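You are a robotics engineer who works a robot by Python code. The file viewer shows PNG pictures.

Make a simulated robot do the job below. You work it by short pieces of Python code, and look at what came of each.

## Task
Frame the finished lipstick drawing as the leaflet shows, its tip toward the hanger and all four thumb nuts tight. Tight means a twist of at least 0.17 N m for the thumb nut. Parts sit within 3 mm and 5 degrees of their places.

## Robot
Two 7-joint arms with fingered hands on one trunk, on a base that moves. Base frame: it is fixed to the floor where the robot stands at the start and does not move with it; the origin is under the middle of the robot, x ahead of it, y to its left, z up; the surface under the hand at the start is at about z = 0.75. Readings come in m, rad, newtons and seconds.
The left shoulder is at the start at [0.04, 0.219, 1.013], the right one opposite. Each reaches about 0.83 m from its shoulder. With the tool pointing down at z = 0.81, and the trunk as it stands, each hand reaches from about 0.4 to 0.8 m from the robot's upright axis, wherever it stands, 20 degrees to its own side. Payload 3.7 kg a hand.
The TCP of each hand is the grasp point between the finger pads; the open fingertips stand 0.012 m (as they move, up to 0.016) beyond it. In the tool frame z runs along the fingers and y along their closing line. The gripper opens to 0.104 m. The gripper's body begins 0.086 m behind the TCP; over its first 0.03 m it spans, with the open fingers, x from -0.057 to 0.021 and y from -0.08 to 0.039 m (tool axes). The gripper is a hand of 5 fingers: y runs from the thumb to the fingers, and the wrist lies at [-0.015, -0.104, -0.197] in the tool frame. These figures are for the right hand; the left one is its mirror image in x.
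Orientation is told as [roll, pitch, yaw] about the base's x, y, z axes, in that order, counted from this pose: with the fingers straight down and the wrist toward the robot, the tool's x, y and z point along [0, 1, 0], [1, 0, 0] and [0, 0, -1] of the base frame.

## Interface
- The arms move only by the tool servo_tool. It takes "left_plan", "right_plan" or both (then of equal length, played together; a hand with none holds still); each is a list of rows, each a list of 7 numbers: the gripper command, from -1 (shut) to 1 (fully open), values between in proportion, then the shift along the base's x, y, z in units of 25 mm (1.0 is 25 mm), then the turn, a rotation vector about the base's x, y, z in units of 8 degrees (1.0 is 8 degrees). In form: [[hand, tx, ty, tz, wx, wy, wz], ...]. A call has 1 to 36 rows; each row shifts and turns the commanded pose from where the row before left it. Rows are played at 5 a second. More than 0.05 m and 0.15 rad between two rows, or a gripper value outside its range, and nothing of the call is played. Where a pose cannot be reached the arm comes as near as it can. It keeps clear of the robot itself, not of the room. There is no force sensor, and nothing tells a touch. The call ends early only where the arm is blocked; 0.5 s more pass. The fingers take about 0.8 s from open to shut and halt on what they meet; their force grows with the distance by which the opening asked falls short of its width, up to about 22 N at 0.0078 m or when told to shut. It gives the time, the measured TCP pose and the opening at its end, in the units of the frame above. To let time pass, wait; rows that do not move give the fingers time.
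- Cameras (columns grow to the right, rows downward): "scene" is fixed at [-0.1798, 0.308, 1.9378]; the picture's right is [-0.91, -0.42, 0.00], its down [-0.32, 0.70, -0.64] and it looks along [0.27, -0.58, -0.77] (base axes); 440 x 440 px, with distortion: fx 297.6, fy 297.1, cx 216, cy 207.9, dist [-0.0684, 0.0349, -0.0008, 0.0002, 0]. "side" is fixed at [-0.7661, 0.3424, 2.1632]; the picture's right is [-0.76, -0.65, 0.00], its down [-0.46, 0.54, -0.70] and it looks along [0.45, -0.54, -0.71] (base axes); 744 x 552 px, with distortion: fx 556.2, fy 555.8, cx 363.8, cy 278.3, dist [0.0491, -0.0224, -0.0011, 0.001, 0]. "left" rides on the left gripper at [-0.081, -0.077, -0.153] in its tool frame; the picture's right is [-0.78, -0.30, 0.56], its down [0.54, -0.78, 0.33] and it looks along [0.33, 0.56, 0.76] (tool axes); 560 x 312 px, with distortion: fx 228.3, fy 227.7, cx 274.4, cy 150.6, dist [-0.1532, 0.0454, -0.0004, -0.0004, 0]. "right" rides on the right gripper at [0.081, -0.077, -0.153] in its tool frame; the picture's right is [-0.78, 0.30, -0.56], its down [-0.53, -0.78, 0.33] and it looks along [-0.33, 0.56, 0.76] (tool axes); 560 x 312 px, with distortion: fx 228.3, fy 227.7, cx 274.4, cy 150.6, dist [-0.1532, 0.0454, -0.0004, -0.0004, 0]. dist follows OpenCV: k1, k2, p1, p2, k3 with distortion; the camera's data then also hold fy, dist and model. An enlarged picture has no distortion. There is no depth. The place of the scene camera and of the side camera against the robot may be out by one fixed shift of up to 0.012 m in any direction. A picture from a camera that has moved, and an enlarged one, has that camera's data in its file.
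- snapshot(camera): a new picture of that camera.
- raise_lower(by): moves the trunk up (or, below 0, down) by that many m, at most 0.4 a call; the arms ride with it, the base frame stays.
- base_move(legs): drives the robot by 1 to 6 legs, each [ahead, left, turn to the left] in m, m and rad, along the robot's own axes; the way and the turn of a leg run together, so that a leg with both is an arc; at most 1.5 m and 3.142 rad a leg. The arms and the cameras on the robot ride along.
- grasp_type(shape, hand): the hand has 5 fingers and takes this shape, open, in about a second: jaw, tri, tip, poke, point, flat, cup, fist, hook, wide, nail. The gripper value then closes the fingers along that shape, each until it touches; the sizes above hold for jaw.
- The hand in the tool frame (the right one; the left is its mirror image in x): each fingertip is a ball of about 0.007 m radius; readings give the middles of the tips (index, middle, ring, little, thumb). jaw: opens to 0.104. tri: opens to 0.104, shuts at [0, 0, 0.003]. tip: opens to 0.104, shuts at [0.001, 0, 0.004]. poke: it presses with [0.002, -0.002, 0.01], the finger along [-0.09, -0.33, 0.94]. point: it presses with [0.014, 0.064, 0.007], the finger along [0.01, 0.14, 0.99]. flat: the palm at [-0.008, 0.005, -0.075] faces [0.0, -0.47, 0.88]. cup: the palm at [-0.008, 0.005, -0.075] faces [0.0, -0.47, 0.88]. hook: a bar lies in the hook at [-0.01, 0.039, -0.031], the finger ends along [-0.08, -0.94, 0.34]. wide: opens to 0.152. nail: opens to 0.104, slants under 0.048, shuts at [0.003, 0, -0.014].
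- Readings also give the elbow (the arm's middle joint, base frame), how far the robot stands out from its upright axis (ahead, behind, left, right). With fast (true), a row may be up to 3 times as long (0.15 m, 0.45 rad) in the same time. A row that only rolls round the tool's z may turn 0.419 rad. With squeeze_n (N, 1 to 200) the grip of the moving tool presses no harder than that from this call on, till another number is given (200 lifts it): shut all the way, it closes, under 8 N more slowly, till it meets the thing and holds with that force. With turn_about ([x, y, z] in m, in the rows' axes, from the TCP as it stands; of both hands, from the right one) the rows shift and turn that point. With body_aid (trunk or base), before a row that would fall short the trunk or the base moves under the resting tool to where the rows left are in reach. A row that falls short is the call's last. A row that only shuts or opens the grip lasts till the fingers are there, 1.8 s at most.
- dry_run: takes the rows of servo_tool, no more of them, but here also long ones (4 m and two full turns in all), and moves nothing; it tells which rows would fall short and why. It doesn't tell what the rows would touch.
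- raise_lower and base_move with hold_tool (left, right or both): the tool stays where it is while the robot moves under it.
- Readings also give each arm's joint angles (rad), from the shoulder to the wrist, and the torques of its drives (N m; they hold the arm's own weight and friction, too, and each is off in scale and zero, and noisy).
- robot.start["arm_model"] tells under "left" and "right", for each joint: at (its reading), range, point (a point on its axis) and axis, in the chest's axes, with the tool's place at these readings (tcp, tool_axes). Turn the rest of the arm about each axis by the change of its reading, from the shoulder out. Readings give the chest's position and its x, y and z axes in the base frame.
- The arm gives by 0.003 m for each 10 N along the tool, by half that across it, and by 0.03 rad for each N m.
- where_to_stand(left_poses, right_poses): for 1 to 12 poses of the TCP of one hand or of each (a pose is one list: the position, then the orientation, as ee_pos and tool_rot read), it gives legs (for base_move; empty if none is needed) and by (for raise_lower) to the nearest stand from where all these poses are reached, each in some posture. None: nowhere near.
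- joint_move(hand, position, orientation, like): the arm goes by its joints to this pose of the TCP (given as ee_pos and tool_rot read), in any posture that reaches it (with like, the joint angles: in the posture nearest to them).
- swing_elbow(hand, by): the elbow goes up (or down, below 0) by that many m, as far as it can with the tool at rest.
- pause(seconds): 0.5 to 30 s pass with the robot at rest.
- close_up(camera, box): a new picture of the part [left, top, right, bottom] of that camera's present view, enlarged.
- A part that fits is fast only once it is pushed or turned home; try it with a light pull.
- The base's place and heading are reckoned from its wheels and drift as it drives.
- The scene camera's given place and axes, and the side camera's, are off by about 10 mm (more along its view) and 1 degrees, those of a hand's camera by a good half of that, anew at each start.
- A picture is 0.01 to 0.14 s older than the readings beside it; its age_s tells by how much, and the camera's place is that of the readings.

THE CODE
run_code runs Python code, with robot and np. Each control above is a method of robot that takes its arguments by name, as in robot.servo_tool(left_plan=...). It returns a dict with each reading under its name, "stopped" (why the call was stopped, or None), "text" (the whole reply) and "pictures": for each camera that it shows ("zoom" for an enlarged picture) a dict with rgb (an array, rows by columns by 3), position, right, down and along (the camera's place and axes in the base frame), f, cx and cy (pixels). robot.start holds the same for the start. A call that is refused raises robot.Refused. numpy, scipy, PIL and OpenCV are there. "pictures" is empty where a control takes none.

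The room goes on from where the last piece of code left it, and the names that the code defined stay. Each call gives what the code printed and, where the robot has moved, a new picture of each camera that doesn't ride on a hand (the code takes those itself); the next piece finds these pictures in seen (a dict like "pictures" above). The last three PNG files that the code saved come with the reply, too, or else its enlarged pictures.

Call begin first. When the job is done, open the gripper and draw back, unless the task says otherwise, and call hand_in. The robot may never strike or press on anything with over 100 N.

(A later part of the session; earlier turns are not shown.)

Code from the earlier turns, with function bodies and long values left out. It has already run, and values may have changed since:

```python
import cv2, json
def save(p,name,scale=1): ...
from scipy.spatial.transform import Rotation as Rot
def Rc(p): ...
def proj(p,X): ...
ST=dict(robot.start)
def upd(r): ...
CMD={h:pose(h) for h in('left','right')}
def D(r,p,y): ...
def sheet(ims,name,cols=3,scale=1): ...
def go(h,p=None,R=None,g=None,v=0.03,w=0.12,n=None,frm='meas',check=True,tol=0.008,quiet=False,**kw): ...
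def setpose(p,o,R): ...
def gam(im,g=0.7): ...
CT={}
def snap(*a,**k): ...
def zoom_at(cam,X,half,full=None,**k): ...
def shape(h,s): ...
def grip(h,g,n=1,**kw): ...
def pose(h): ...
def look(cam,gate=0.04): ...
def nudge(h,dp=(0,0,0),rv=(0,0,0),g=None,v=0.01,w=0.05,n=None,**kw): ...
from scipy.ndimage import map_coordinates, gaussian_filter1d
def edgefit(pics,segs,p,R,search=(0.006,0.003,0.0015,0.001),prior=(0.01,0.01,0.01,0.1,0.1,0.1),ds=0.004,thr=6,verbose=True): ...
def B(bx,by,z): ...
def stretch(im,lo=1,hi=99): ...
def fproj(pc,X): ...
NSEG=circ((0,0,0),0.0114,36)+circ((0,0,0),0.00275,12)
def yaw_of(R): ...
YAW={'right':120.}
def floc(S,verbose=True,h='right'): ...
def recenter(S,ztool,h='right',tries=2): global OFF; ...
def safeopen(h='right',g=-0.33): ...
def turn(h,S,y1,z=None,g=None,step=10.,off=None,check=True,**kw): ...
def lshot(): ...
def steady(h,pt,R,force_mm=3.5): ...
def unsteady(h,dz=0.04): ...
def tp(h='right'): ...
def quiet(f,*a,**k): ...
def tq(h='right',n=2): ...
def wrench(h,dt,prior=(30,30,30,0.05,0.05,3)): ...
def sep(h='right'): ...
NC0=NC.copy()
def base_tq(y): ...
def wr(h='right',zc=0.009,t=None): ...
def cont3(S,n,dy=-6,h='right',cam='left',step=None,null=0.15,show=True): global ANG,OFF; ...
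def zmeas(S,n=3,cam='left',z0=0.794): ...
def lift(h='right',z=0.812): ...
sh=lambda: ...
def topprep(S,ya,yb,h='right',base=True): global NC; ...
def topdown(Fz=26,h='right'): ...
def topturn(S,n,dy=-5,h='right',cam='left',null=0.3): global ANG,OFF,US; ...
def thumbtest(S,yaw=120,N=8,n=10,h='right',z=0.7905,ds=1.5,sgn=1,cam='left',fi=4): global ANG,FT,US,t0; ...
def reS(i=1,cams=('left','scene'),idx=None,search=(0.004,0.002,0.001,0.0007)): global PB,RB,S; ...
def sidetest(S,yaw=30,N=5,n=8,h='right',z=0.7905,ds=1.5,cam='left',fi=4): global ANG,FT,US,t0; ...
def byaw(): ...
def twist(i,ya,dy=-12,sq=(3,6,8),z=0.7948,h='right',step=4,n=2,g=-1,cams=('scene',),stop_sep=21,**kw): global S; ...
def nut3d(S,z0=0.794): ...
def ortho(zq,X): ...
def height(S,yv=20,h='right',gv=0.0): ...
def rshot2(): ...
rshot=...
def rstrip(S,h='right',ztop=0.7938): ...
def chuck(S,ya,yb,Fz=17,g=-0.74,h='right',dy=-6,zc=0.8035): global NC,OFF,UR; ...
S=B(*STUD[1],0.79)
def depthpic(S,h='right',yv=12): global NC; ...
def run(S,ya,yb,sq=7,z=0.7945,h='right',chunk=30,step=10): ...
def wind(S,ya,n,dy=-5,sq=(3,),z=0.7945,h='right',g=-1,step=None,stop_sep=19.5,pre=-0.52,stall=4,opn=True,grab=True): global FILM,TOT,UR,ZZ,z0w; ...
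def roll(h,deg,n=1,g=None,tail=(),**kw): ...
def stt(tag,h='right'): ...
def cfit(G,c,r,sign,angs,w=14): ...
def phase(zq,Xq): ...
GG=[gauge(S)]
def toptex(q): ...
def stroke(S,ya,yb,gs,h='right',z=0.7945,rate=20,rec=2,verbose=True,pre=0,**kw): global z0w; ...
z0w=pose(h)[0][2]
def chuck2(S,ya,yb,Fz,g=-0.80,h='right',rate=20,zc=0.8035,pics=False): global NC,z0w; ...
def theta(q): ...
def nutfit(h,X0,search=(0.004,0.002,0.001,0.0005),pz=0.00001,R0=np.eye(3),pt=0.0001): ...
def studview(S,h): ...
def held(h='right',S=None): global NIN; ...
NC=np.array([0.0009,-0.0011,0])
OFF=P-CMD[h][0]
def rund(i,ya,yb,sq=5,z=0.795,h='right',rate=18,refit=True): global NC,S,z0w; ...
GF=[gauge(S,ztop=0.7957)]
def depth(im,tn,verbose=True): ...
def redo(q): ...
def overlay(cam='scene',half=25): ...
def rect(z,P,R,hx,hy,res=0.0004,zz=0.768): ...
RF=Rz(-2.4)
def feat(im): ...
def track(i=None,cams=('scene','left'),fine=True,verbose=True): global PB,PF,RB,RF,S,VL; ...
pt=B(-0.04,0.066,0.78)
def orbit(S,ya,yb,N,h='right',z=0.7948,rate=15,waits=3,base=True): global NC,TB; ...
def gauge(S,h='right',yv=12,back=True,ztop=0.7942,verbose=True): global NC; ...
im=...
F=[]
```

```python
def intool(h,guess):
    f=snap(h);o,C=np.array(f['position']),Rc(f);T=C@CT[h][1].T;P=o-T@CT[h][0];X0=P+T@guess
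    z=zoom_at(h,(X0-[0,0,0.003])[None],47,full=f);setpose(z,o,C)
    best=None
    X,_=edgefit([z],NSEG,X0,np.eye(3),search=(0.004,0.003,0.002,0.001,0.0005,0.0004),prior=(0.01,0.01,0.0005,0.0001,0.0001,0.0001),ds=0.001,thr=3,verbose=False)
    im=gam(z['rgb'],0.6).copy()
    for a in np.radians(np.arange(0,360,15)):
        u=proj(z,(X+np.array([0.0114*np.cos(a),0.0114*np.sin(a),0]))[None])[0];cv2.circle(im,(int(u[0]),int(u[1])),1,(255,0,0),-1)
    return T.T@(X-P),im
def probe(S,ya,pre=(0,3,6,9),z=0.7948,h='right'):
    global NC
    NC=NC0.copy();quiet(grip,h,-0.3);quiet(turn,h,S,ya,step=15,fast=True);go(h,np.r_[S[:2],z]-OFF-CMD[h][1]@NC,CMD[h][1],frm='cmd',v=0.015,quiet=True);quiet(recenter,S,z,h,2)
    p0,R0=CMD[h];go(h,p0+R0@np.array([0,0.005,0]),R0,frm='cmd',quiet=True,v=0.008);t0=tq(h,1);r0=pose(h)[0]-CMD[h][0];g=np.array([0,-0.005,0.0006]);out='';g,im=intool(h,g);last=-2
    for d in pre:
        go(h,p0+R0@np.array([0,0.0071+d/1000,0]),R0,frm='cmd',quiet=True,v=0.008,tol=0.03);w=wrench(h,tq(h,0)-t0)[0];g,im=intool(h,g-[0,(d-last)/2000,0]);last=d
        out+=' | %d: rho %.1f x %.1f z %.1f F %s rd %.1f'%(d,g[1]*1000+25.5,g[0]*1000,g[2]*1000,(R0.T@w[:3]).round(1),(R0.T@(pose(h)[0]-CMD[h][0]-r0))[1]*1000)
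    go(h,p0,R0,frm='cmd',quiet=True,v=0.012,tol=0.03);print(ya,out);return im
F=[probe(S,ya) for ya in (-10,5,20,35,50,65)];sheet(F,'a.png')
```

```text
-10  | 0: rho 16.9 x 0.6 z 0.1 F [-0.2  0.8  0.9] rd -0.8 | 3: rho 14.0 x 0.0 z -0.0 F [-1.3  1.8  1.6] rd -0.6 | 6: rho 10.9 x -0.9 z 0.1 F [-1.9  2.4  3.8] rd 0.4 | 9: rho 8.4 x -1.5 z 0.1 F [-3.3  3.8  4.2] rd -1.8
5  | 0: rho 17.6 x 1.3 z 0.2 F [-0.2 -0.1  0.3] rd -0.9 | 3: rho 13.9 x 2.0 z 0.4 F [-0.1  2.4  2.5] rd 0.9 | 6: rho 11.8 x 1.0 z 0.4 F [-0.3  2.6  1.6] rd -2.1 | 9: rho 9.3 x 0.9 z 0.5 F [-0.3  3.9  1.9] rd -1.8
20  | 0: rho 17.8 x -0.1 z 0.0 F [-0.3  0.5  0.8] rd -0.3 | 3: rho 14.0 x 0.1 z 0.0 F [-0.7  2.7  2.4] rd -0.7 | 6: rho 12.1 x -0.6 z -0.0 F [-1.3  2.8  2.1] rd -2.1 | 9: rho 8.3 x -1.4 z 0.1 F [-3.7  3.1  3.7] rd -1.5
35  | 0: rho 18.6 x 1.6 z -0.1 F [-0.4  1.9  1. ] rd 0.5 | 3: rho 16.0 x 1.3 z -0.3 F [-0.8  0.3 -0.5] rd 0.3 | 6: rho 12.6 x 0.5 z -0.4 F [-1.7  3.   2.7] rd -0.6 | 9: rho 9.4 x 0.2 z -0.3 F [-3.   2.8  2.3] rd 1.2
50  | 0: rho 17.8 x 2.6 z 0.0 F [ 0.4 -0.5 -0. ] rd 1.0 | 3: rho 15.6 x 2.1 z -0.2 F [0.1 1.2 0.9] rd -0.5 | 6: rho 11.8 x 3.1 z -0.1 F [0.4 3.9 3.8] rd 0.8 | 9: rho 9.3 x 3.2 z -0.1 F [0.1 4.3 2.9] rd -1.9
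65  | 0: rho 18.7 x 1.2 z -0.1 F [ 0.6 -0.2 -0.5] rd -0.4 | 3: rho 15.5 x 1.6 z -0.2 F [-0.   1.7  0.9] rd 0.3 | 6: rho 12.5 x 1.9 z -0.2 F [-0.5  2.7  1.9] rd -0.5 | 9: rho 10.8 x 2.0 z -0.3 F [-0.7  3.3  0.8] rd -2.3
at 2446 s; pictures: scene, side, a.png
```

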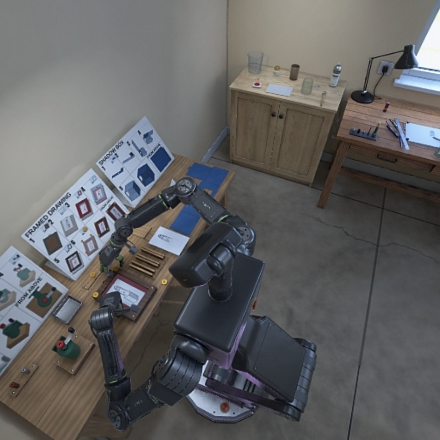

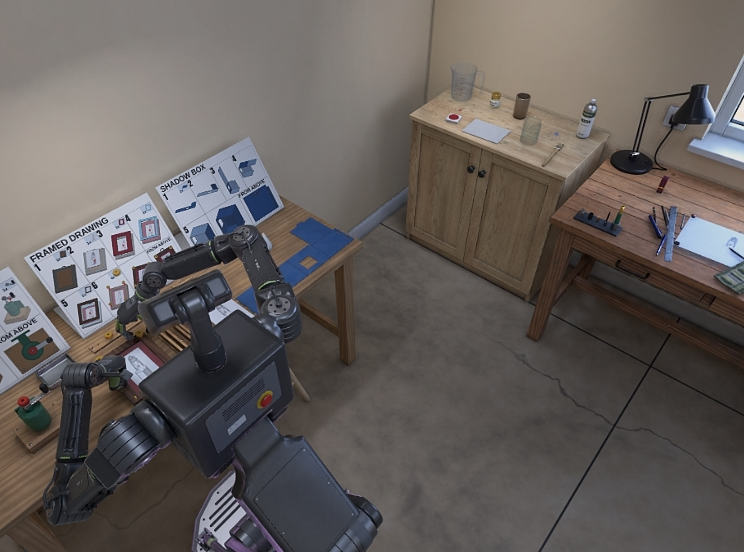

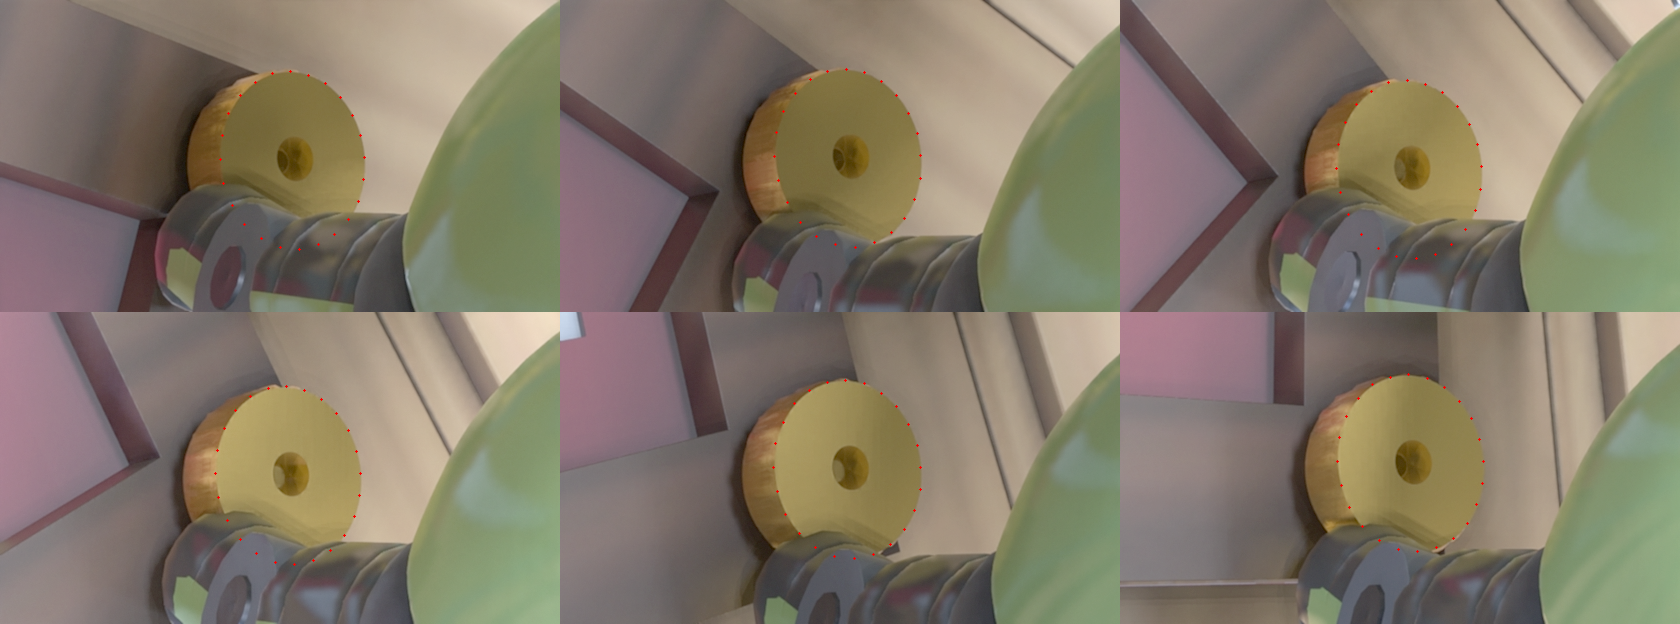

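```python
def probe(S,ya,pre=(3,6,9,12),z=0.7948,h='right'):
    global NC
    NC=NC0.copy();quiet(grip,h,-0.3);quiet(turn,h,S,ya,step=15,fast=True);go(h,np.r_[S[:2],z]-OFF-CMD[h][1]@NC,CMD[h][1],frm='cmd',v=0.015,quiet=True);quiet(recenter,S,z,h,2)
    p0,R0=CMD[h];go(h,p0+R0@np.array([0,0.005,0]),R0,frm='cmd',quiet=True,v=0.008);t0=tq(h,1);g=np.array([0,-0.005,0.0006]);out='';g,im=intool(h,g);last=-2
    for d in pre:
        go(h,p0+R0@np.array([0,0.0071+d/1000,0]),R0,frm='cmd',quiet=True,v=0.008,tol=0.03);w=wrench(h,tq(h,0)-t0)[0];g,im=intool(h,g-[0,(d-last)/1200,0]);last=d
        th=np.array(ST[h+'_fingertips'][4]);r=(th-g)*1000
        out+='\n    %d: rho %.1f az %.0f dz %.1f F %s th %s'%(d,np.hypot(r[0],r[1]),np.degrees(np.arctan2(r[0],-r[1])),r[2],(R0.T@w[:3]).round(1),(th*1000).round(1))
    go(h,p0,R0,frm='cmd',quiet=True,v=0.012,tol=0.03);print(ya,out);return im
GG.append(gauge(S));S[:2]=GG[-1]['X'][:2]
F=[probe(S,ya) for ya in (-10,5,20,35,50,65)];sheet(F,'a.png');GG.append(gauge(S))
```

```text
depth 4.044 (floc 4.042) phase 16.8 (amp 0.023) nut-S [-1.6  1. ]
-10 
    3: rho 18.2 az -2 dz 2.4 F [0.3 1.1 1.1] th [ -0.2 -27.4   2.4]
    6: rho 16.6 az -2 dz 3.4 F [0.2 2.8 2. ] th [  0.1 -29.2   3.4]
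    9: rho 15.7 az -2 dz 3.1 F [-0.1  3.7  1.7] th [  0. -31.   3.]
    12: rho 13.5 az -27 dz 2.7 F [3.4 3.6 2.1] th [ -3.2 -31.6   2.6]
5 
    3: rho 17.8 az -0 dz 3.1 F [0.7 1.3 1.3] th [  0.6 -27.3   3.2]
    6: rho 16.4 az -12 dz 3.3 F [1.5 2.1 2.4] th [ -1.  -28.5   3.4]
    9: rho 13.8 az -20 dz 2.5 F [3.  2.7 2.8] th [ -1.6 -29.5   2.8]
    12: rho 15.0 az -22 dz 2.2 F [3.6 5.  2.4] th [ -3.  -32.6   2.6]
20 
    3: rho 18.3 az 5 dz 3.2 F [-0.2  1.5  1.3] th [  0.3 -27.7   3.1]
    6: rho 16.7 az 3 dz 3.3 F [-0.8  2.9  3. ] th [  0.2 -29.    3.2]
    9: rho 14.9 az 16 dz 3.6 F [-3.5  2.8  2.8] th [  2.3 -30.8   3.6]
    12: rho 13.4 az 17 dz 4.0 F [-3.4  5.4  4.4] th [  2.1 -31.2   4. ]
35 
    3: rho 18.8 az 0 dz 2.7 F [0.1 0.5 0.6] th [  0.1 -27.9   2.7]
    6: rho 16.7 az 2 dz 2.9 F [-0.6  2.   1.3] th [  1.  -29.3   3. ]
    9: rho 14.1 az 10 dz 4.3 F [-2.   3.7  3.1] th [  1.8 -29.8   4.4]
    12: rho 15.0 az 17 dz 2.2 F [-2.8  4.   2.8] th [  3.1 -32.3   2.4]
50 
    3: rho 18.2 az 3 dz 3.5 F [-0.4  2.5  2. ] th [  0.1 -28.4   3.5]
    6: rho 15.4 az 6 dz 3.8 F [-2.2  2.6  3.7] th [  0.8 -29.2   3.6]
    9: rho 14.8 az 10 dz 3.0 F [-2.6  3.6  4.3] th [  0.8 -30.7   2.7]
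    12: rho 13.5 az 17 dz 3.3 F [-3.3  5.4  4.9] th [  2.  -32.2   2.9]
65 
    3: rho 17.8 az -1 dz 3.3 F [-0.6  1.2  0.7] th [ -0.6 -27.2   3.3]
    6: rho 16.2 az -2 dz 3.0 F [-0.5  3.2  2.7] th [ -0.1 -28.7   2.9]
    9: rho 15.5 az -0 dz 2.8 F [-0.1  3.1  1.1] th [ -0.3 -30.4   2.6]
    12: rho 14.8 az 1 dz 3.4 F [-0.6  4.6  2.7] th [  0.2 -31.9   3.2]
  depth 4.124 (floc 4.134) phase 17.6 (amp 0.025) nut-S [0.1 0.1]
at 2495 s; pictures: scene, side, a.png
```

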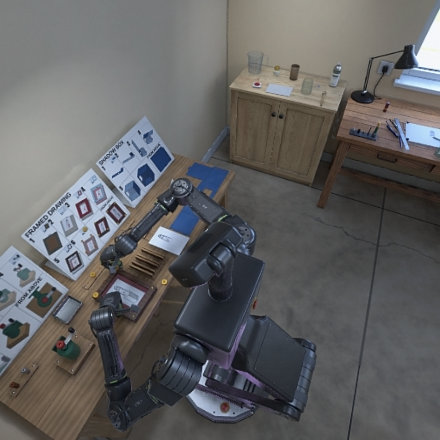

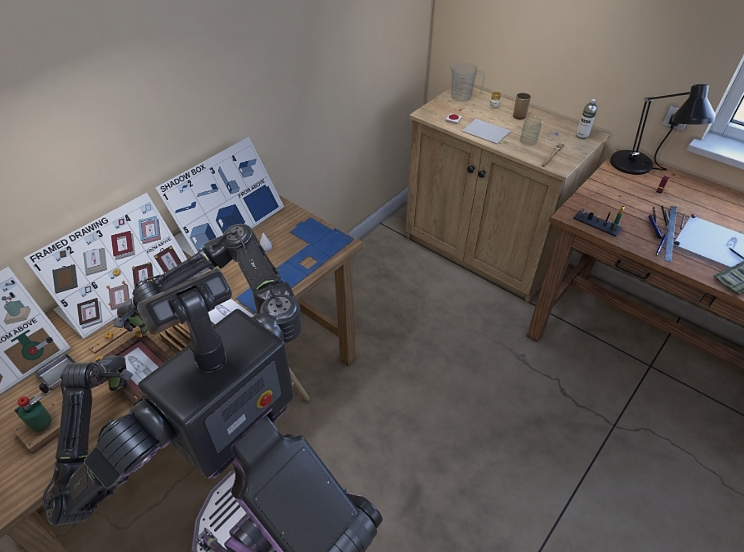

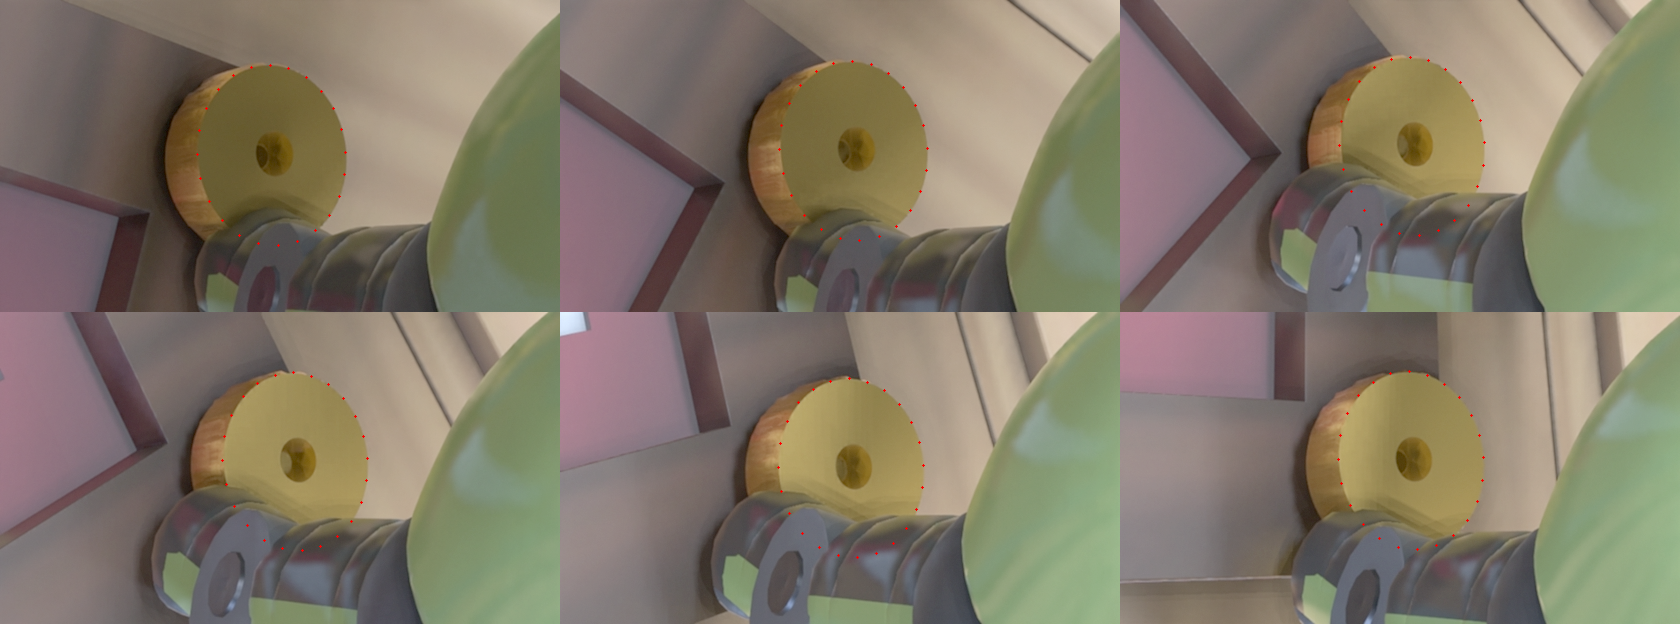

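```python
def toptex(q,s1=1.5,s2=10):
    zq,Xq=q['zq'],q['X'];a,b=np.meshgrid(np.arange(-12,12,0.08),np.arange(-12,12,0.08));G=Xq+np.stack([a,-b,0*a],-1)/1000
    uv=fproj(zq,G).astype(np.float32);im=cv2.remap(np.asarray(zq['rgb']).astype(np.float32),uv[...,0],uv[...,1],cv2.INTER_CUBIC).mean(2)
    m=((np.hypot(a,b)<10.4)&(np.hypot(a,b)>3.8)).astype(np.float32);bl=lambda s:cv2.GaussianBlur(im*m,(0,0),s)/(cv2.GaussianBlur(m,(0,0),s)+1e-6)
    return (bl(s1)-bl(s2))*m
TX=[toptex(q) for q in GG];print(len(GG),[(i,round(q['d'],2),round(q['ph'],1)) for i,q in enumerate(GG)])
sheet([np.clip(t*90+128,0,255)[...,None].repeat(3,2) for t in TX[:18]],'a.png',cols=6)
def sidetex(q):
    zq,Xq=q['zq'],q['X'];A=np.radians(np.arange(60,215,0.25));Z=np.arange(0.0003,0.009,0.0001)
    G=np.stack(np.broadcast_arrays(Xq[0]+0.0116*np.cos(A)[None],Xq[1]+0.0116*np.sin(A)[None],Xq[2]-Z[:,None]),-1);uv=fproj(zq,G).astype(np.float32)
    return np.clip(cv2.remap(np.asarray(zq['rgb']).astype(np.float32),uv[...,0],uv[...,1],cv2.INTER_CUBIC)*2,0,255)
sheet([sidetex(q) for q in GG[:24]],'b.png',cols=2)
```

```text
27 [(0, np.float64(4.46), np.float64(11.8)), (1, np.float64(4.28), np.float64(0.4)), (2, np.float64(4.42), np.float64(11.5)), (3, np.float64(4.42), np.float64(5.0)), (4, np.float64(4.38), np.float64(16.5)), (5, np.float64(4.37), np.float64(3.5)), (6, np.float64(4.45), np.float64(9.3)), (7, np.float64(4.36), np.float64(2.7)), (8, np.float64(4.35), np.float64(3.4)), (9, np.float64(4.36), np.float64(1.0)), (10, np.float64(4.32), np.float64(16.9)), (11, np.float64(4.2), np.float64(11.8)), (12, np.float64(4.22), np.float64(17.4)), (13, np.float64(4.11), np.float64(4.2)), (14, np.float64(4.19), np.float64(5.2)), (15, np.float64(4.17), np.float64(1.1)), (16, np.float64(4.18), np.float64(0.1)),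 (17, np.float64(4.12), np.float64(1.0)), (18, np.float64(4.03), np.float64(0.6)), (19, np.float64(4.04), np.float64(2.6)), (20, np.float64(4.07), np.float64(3.4)), (21, np.float64(4.06), np.float64(3.5)), (22, np.float64(4.06), np.float64(3.7)), (23, np.float64(4.08), np.float64(4.4)), (24, np.float64(4.11), np.float64(2.3)), (25, np.float64(4.04), np.float64(16.8)), (26, np.float64(4.12), np.float64(17.6))]
at 2495 s; pictures: a.png, b.png
```

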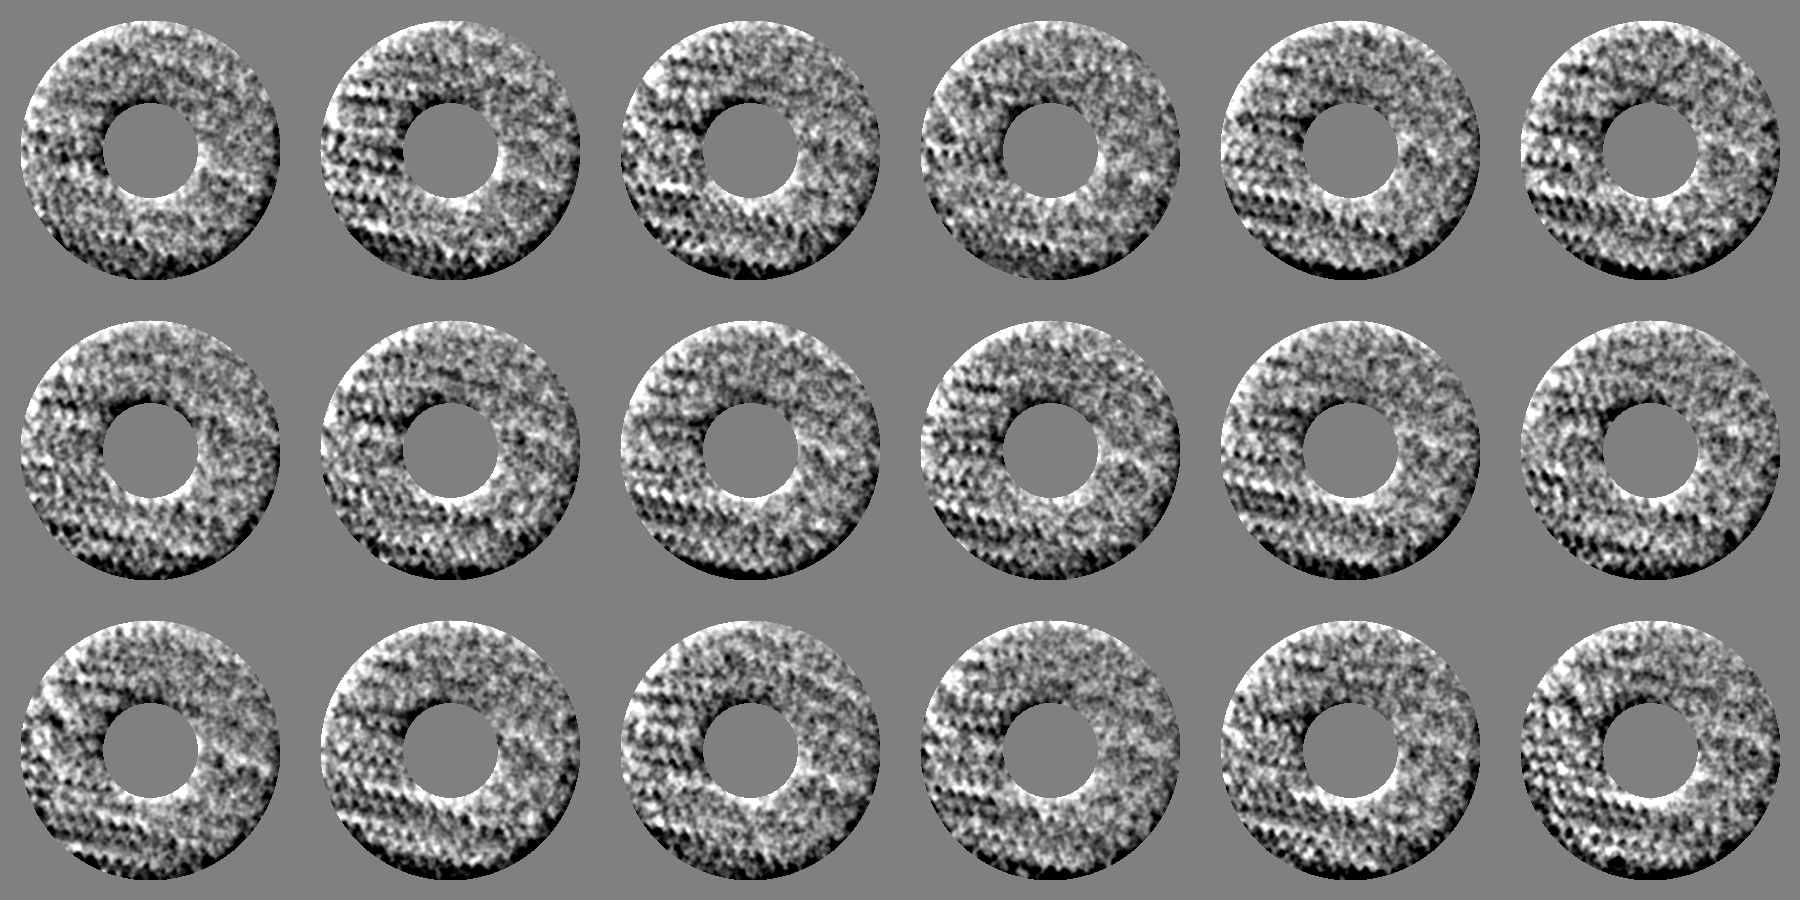

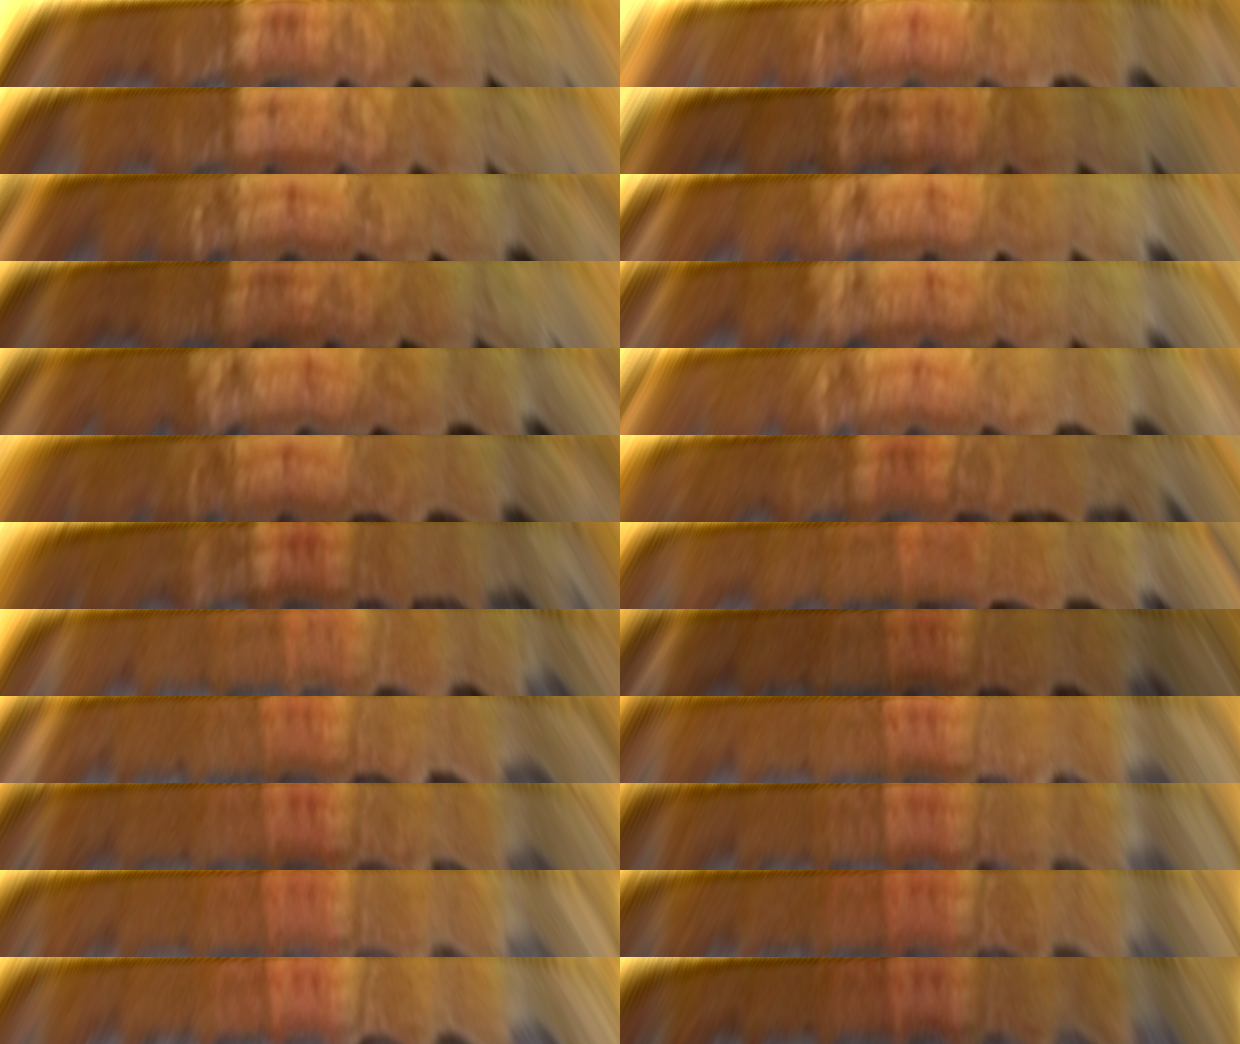

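```python
def rprof(q,zb=0.0088):
    zq,Xq=q['zq'],q['X'];o=np.array(zq['position']);a0=np.degrees(np.arctan2(*(o-Xq)[[1,0]]));A=np.arange(a0-80,a0+80,0.5);Rr=np.arange(10.6,13.2,0.04)/1000
    G=np.stack(np.broadcast_arrays(Xq[0]+Rr[:,None]*np.cos(np.radians(A))[None],Xq[1]+Rr[:,None]*np.sin(np.radians(A))[None],Xq[2]-zb+0*Rr[:,None]),-1)
    uv=fproj(zq,G).astype(np.float32);c=cv2.remap(np.asarray(zq['rgb']).astype(np.float32),uv[...,0],uv[...,1],cv2.INTER_LINEAR)
    b=(c[...,0]-c[...,2])/(c[...,0]+c[...,2]+20);hi=cv2.GaussianBlur(b[:8].mean(0)[None],(0,0),10)[0];lo=cv2.GaussianBlur(b[-8:].mean(0)[None],(0,0),10)[0]
    r=10.6+0.04*np.clip((b-lo)/(hi-lo+1e-3),0,1).sum(0);return A,r,b
import matplotlib
```

```text
Traceback (most recent call last):
  File "code280", line 7, in <module>
    import matplotlib
ModuleNotFoundError: No module named 'matplotlib'
at 2495 s; pictures: none, as the robot has not moved
```

```python
im=np.full((60*len(GG)//2+80,1500,3),255,np.uint8)
for i,q in enumerate(GG):
    A,r,b=rprof(q);r=r-gaussian_filter1d(r,40,mode='nearest');x0=(i//14)*750;y0=(i%14)*60+40
    pts=np.c_[x0+40+(A-55)*4,y0-r*60].astype(np.int32);cv2.polylines(im,[pts],False,(0,0,0),1);cv2.putText(im,'%d'%i,(x0,y0),0,0.5,(200,0,0))
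for x0 in (0,750):
    for a in range(54,220,18): cv2.line(im,(x0+40+(a-55)*4,0),(x0+40+(a-55)*4,im.shape[0]),(200,200,255))
save({'rgb':im},'a.png')
```

```text
at 2495 s; pictures: a.png
```

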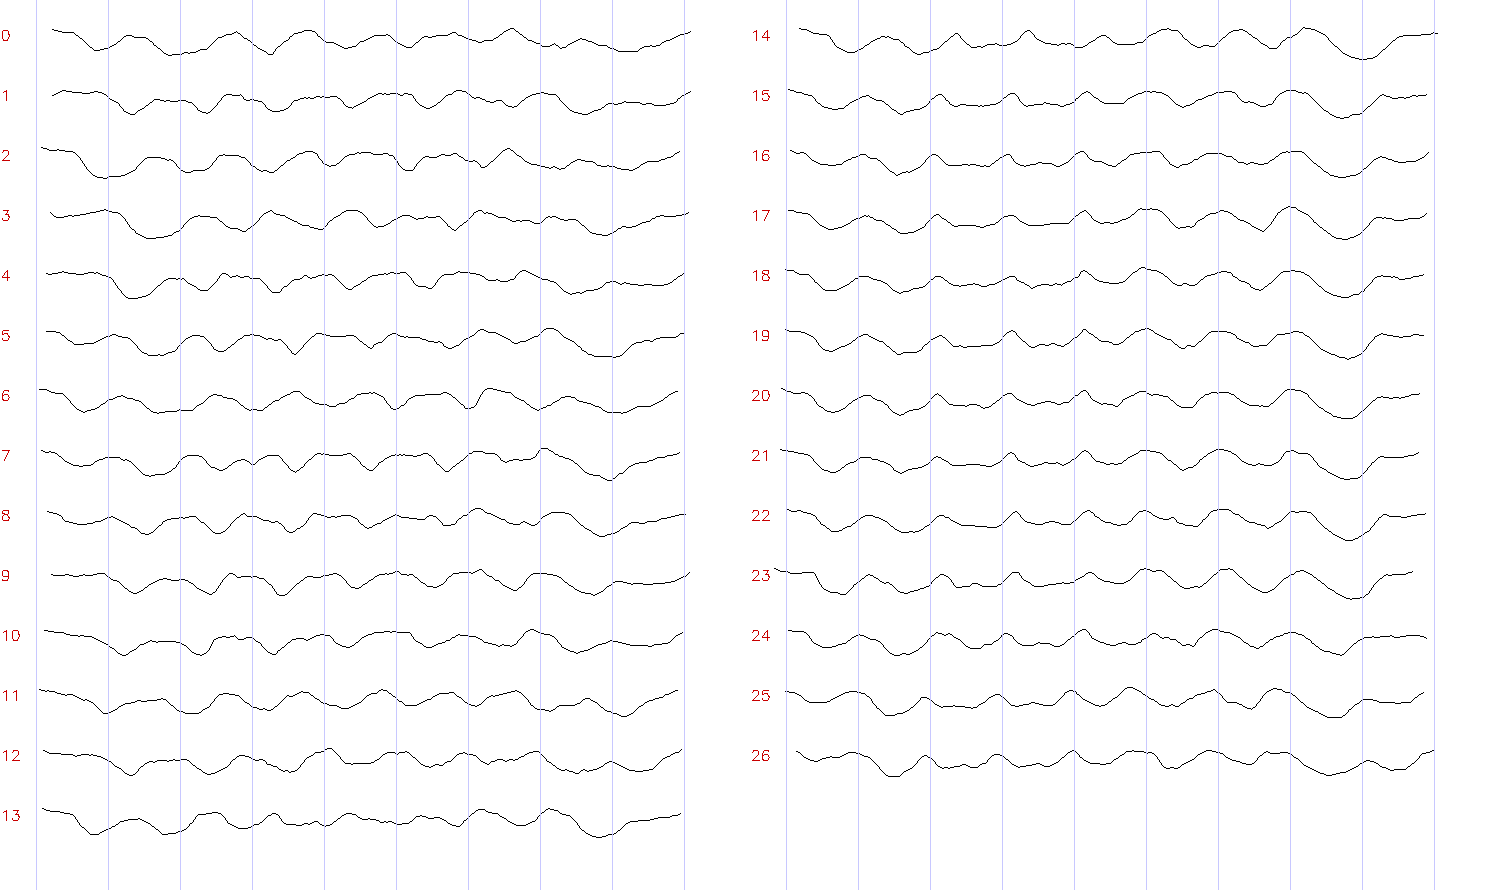

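```python
def outl(Q,name='o.png'):
    im=np.full((60*len(Q)+30,750,3),255,np.uint8)
    for a in range(54,220,18): cv2.line(im,(40+(a-55)*4,0),(40+(a-55)*4,im.shape[0]),(200,200,255))
    for i,q in enumerate(Q):
        A,r,b=rprof(q);r=r-gaussian_filter1d(r,40,mode='nearest');y0=i*60+40;A=A-(A.mean()-135)*(abs(A.mean()-135)>30)
        cv2.polylines(im,[np.c_[40+(A-55)*4,y0-r*60].astype(np.int32)],False,(0,0,0),1);cv2.putText(im,'%.2f %.1f'%(q['d'],q['ph']),(0,y0-22),0,0.45,(200,0,0))
    save({'rgb':im},name)
def pinch(S,ya,dy,sq=200,z=0.7915,h='right',n=1,nc=(0.0005,0,0),g=-1,pre=-0.5,base=True,wait=1):
    global NC,z0w
    NC=np.array(nc,float)
    if CMD[h][0][2]+OFF[2]<0.811: nudge(h,(0,0,0.812-OFF[2]-CMD[h][0][2]),v=0.02,quiet=True)
    quiet(turn,h,S,ya,step=20,fast=True,g=-0.42)
    go(h,np.r_[S[:2],0.799]-OFF-CMD[h][1]@NC,CMD[h][1],frm='cmd',v=0.015,quiet=True);quiet(recenter,S,0.799,h,2)
    nudge(h,(0,0,z-0.799),v=0.008,quiet=True);quiet(recenter,S,z,h,2);z0w=pose(h)[0][2]
    quiet(grip,h,pre,squeeze_n=sq);quiet(grip,h,g,n=wait);s='grip %.1f/%.1f'%(sep(h),(pose(h)[0][2]-z0w)*1000);t0=np.array(ST[h+'_joint torques']);im=None
    if pose(h)[0][2]-z0w<0.0035:
        roll(h,dy,n);s+=' end %.1f/%.1f'%(sep(h),(pose(h)[0][2]-z0w)*1000);t1=np.array(ST[h+'_joint torques']);s+=' '+str(tp(h)[::2]);im=rshot() if h=='right' else None
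        quiet(safeopen,h,-0.42);t2=np.array(ST[h+'_joint torques']);w=wrench(h,t1-t2)[0];s+=' on release F %s T %.2f'%(w[:3].round(1),w[5])
    else: quiet(safeopen,h,-0.42)
    print(s);nudge(h,(0,0,0.008),v=0.01,quiet=True,tol=0.02);return im
h='right';S[:2]=GG[-1]['X'][:2];nudge(h,(0,0,0.015),quiet=True,v=0.02);shape(h,'tip');grip(h,-0.42);F=[]
for k in range(3):
    F.append(pinch(S,144,-22));GG.append(gauge(S));S[:2]=GG[-1]['X'][:2]
track(1);sheet([f for f in F if f is not None],'a.png');outl(GG[-5:])
```

```text
right open 0.0259 [[0.0016, 0.0161, 0.0038], [-0.0079, -0.004, -0.051], [-0.0237, -0.0068, -0.0587], [-0.0356, -0.0081, -0.0645], [0.0, -0.0193, 0.0022]]
Traceback (most recent call last):
  File "code282", line 23, in <module>
    F.append(pinch(S,144,-22));GG.append(gauge(S));S[:2]=GG[-1]['X'][:2]
             ~~~~~^^^^^^^^^^^
  File "code282", line 14, in pinch
    nudge(h,(0,0,z-0.799),v=0.008,quiet=True);quiet(recenter,S,z,h,2);z0w=pose(h)[0][2]
    ~~~~~^^^^^^^^^^^^^^^^^^^^^^^^^^^^^^^^^^^^
  File "code29", line 3, in nudge
    p0,R0_=CMD[h];return go(h,p0+np.array(dp,float),Rot.from_rotvec(np.radians(rv)).as_matrix()@R0_,g=g,v=v,w=w,n=n,frm='cmd',**kw)
                         ~~^^^^^^^^^^^^^^^^^^^^^^^^^^^^^^^^^^^^^^^^^^^^^^^^^^^^^^^^^^^^^^^^^^^^^^^^^^^^^^^^^^^^^^^^^^^^^^^^^^^^^^^^
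  File "code17", line 16, in go
    if np.linalg.norm(e)>tol or np.linalg.norm(er)>3: raise Halt('short: '+r['text'][:300])
                                                      ^^^^^^^^^^^^^^^^^^^^^^^^^^^^^^^^^^^^^
Halt: short: time_s: 2503.6
left_ee_pos: [0.3584, 0.0899, 0.7905]
left_tool_rot: [0.001, -0.012, -0.871]
left_opening: 0.0
left_shape: poke
left_fingertips: [[-0.0033, 0.0004, 0.0036], [0.0084, -0.004, -0.047], [0.0246, -0.0063, -0.055], [0.0369, -0.0081, -0.061], [-0.0063, -0.0031, -0.0413]]
left_joint angles:
at 2504 s; pictures: scene, side, 8536_zoom.png, 8537_zoom.png, 8538_zoom.png
```

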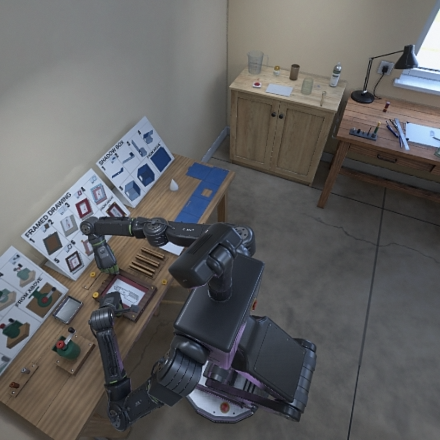

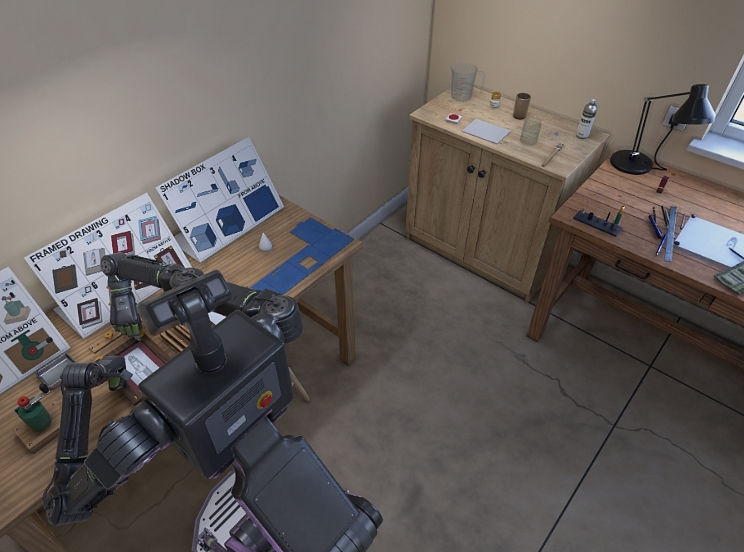

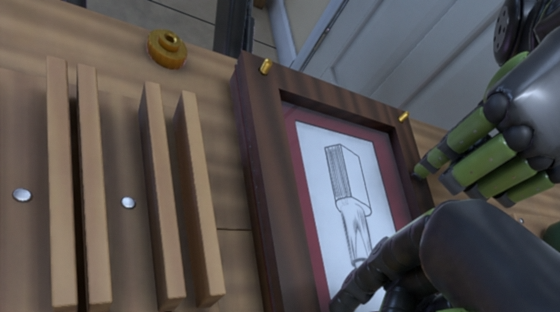

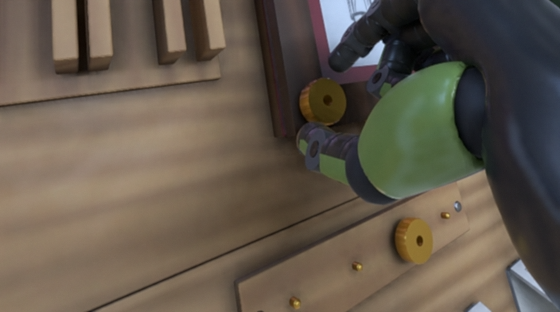

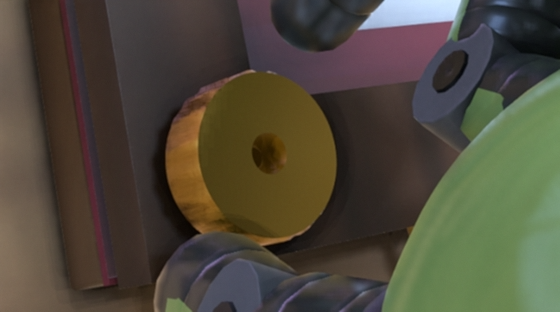

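```python
print(ST['text'][-900:]);print('err',((pose(h)[0]-CMD[h][0])*1000).round(1),np.degrees(Rot.from_matrix(pose(h)[1]@CMD[h][1].T).as_rotvec()).round(1),'OFF',OFF*1000,tp())
P,T=floc(S,True,h)['tool'];print(P-S);sheet([rshot(),lshot()],'a.png',cols=2,scale=1.4)
```

```text
5]
right_ee_pos: [0.4821, -0.0465, 0.7986]
right_tool_rot: [0.002, -0.001, 2.499]
right_opening: 0.0302
right_shape: tip
right_fingertips: [[0.0003, 0.0226, 0.0046], [-0.0077, -0.0037, -0.0469], [-0.0251, -0.0071, -0.0561], [-0.0365, -0.0085, -0.0616], [0.0, -0.0224, 0.0025]]
right_joint angles: [1.426, -0.112, -1.524, 0.175, 2.007, -1.822, -2.171]
right_joint torques: [19.21, -0.46, 1.76, 1.11, 0.77, -0.51, -0.14]
right_elbow: [0.2898, -0.1625, 1.0361]
right hand out of reach, approached as far as the arm can: row 1 (row 1: the arm is stretched; short by 0.008 m and 0.0 rad)
right joints allow a turn about the tool's z of: [4.538, 0.0]
trunk travel left (down, up): [-0.32, 0.152]
robot x, y, heading: [-0.0585, 0.0036, 0.004]
stands out: [0.69, 0.39, 0.439, 0.278]
chest position: [-0.0586, 0.0002, 1.082]
chest axes: [[1.0, 0.0035, -0.0014], [-0.0035, 1.0, -0.0005], [0.0014, 0.0005, 1.0]]
err [-3.   2.6  9.4] [-0.1  0.1 -0.6] OFF [-2.6196  4.3058  2.2731] [[0.3, 22.6, 4.6], [-7.7, -3.7, -46.9], [0.0, -22.4, 2.5]]
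 floc tool [ 0.4788 -0.0434  0.8   ] minus cmd mm [-4.2  4.  10.8] rot [ 0.03 -0.09 -0.18]
[-0.0013  0.0001  0.01  ]
at 2504 s; pictures: a.png
```

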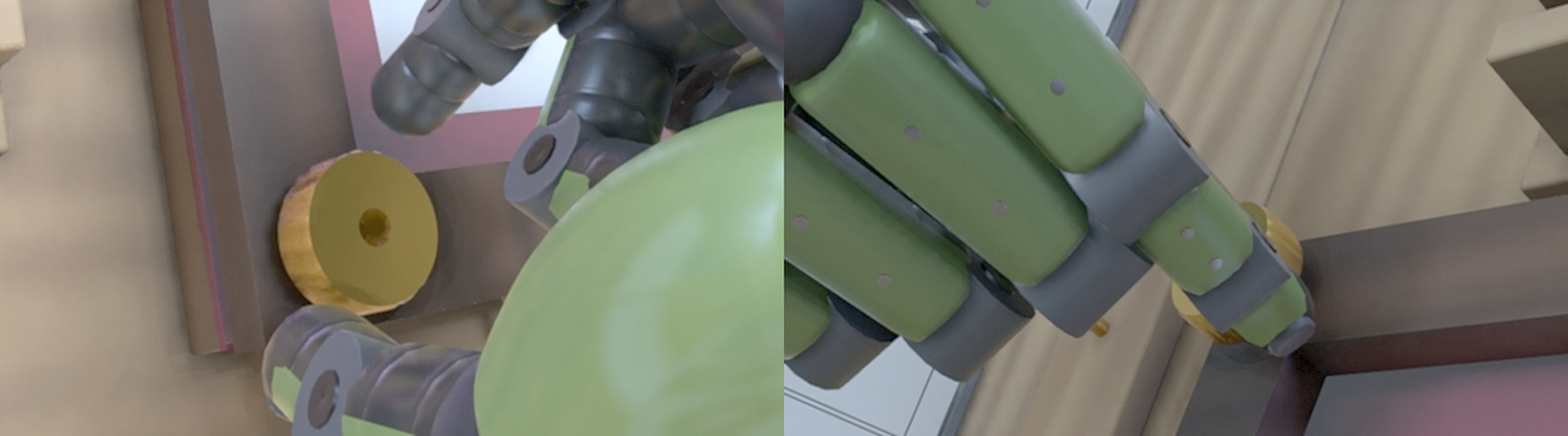

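```python
CMD[h]=pose(h);YAW[h]=yaw_of(CMD[h][1]);OFF=np.array([-0.001,0.0015,0.0015])
go(h,CMD[h][0]+[-0.01,0,0.03],D(0,0,120),frm='cmd',v=0.02);go(h,[0.45,-0.05,0.84],D(0,0,20),frm='cmd',v=0.02,w=0.14);YAW[h]=20
unsteady('left',0.06);go('left',[0.32,0.13,0.86],D(0,0,-50),frm='cmd',v=0.04)
print(ST['stands out'],ST['chest position']);sheet([snap('left'),snap('right')],'a.png',cols=2,scale=1.4)
for dx in (0,0.03):
    print(dx,[ (y,robot.where_to_stand(right_poses=[[0.482-dx,-0.046,0.79,0,0,np.radians(y)]])['text'][:120]) for y in (150,-55)])
```

```text
right at [ 0.469  -0.0452  0.8284] err mm [-0.9 -0.3 -0.2] deg [-0.18  0.09 -0.33] open 0.0302 elbow [0.2891, -0.2856, 1.0432]
right at [ 0.4497 -0.0512  0.8416] err mm [-0.3 -1.2  1.6] deg [ 0.09 -0.09 -0.09] open 0.0302 elbow [0.2583, -0.3722, 1.0979]
left at [0.3192 0.1299 0.8595] err mm [-0.8 -0.1 -0.5] deg [-0.09 -0.07  0.41] open 0.0 elbow [0.1332, 0.3925, 0.8649]
[0.56, 0.391, 0.467, 0.44] [-0.0587, 0.0007, 1.0783]
0 [(150, 'legs: [[0.15, 0.075, 0.0]]\nby: 0.0'), (-55, 'legs: [[0.075, 0.0, 0.0]]\nby: 0.0')]
0.03 [(150, 'legs: [[0.15, 0.075, 0.0]]\nby: 0.0'), (-55, 'legs: []\nby: 0.0')]
at 2511 s; pictures: scene, side, a.png
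```

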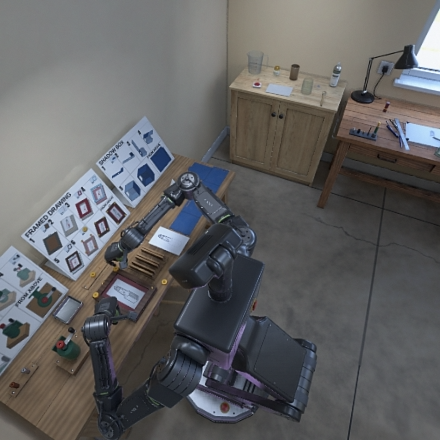

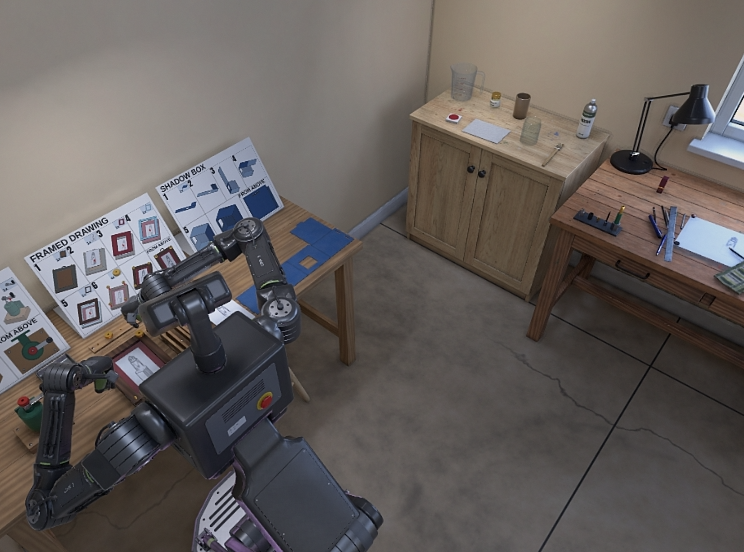

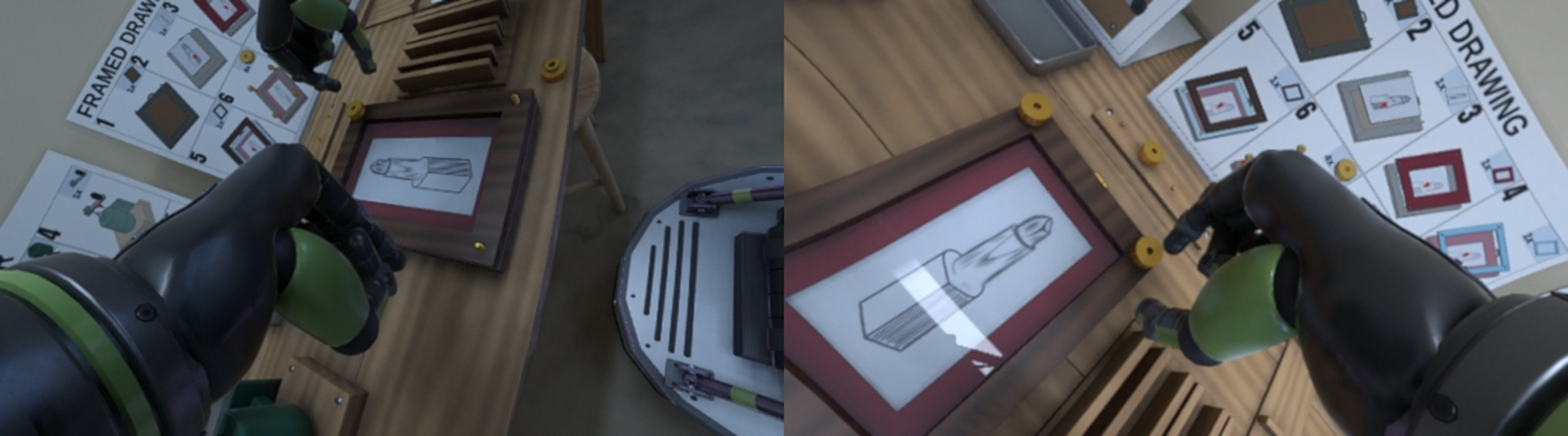

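```python
go('left',[0.32,0.20,0.87],D(0,0,-50),frm='cmd',v=0.04);track(0)
go(h,np.r_[S[:2],0.825]-OFF,D(0,0,12),frm='cmd',v=0.05,quiet=True);YAW[h]=12;recenter(S,0.82,h,2)
GF.append(gauge(S));S[:2]=GF[-1]['X'][:2];F=[]
for k in range(3):
    F.append(pinch(S,54,-22));track(0);GF.append(gauge(S));S[:2]=GF[-1]['X'][:2]
sheet([f for f in F if f is not None],'a.png');outl(GF[-5:])
```

```text
left at [0.3203 0.2005 0.8716] err mm [0.3 0.5 1.6] deg [-0.29 -0.1   0.24] open 0.0 elbow [0.0994, 0.4426, 0.8846]
  track scene 0.97 frame [0.3882 0.0259] -1.74 moved [-0.1  0.1] fine-coarse [ 0.7 -0.7]
  recenter last err [ 0.4 -0.3  0.8] off [-0.8 -0.3  1.4]
  depth 4.180 (floc 4.175) phase 16.4 (amp 0.056) nut-S [-1.  1.]
grip 24.3/1.9 end 24.7/2.2 [[1.6, 12.7, 4.4], [-4.5, -12.0, 1.1]] on release F [-1.4 -1.9 -3.2] T 0.04
  track scene 0.98 frame [0.3881 0.026 ] -1.75 moved [-0.1  0.1] fine-coarse [ 0.7 -0.8]
  depth 4.133 (floc 4.134) phase 2.1 (amp 0.057) nut-S [-1.   0.8]
grip 33.5/1.2 end 22.3/-0.5 [[2.2, 9.8, 3.2], [-4.9, -12.5, 2.2]] on release F [-3.5 -4.1 -2.3] T 0.14
  track scene 0.90 frame [0.3884 0.0275] -1.61 moved [0.3 1.5] fine-coarse [ 1.1 -0.1]
  depth 4.179 (floc 4.185) phase 14.8 (amp 0.047) nut-S [-1.2 -0.6]
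grip 24.1/1.8 end 21.3/2.7 [[2.6, 10.3, 2.7], [-8.1, -11.0, 0.7]] on release F [ 2.5 -0.6 -5.2] T -0.04
  track scene 0.90 frame [0.388  0.0276] -1.66 moved [-0.5  0. ] fine-coarse [ 0.7 -0. ]
  depth 4.132 (floc 4.161) phase 5.6 (amp 0.046) nut-S [-1.  -0.7]
at 2558 s; pictures: scene, side, a.png, o.png
```

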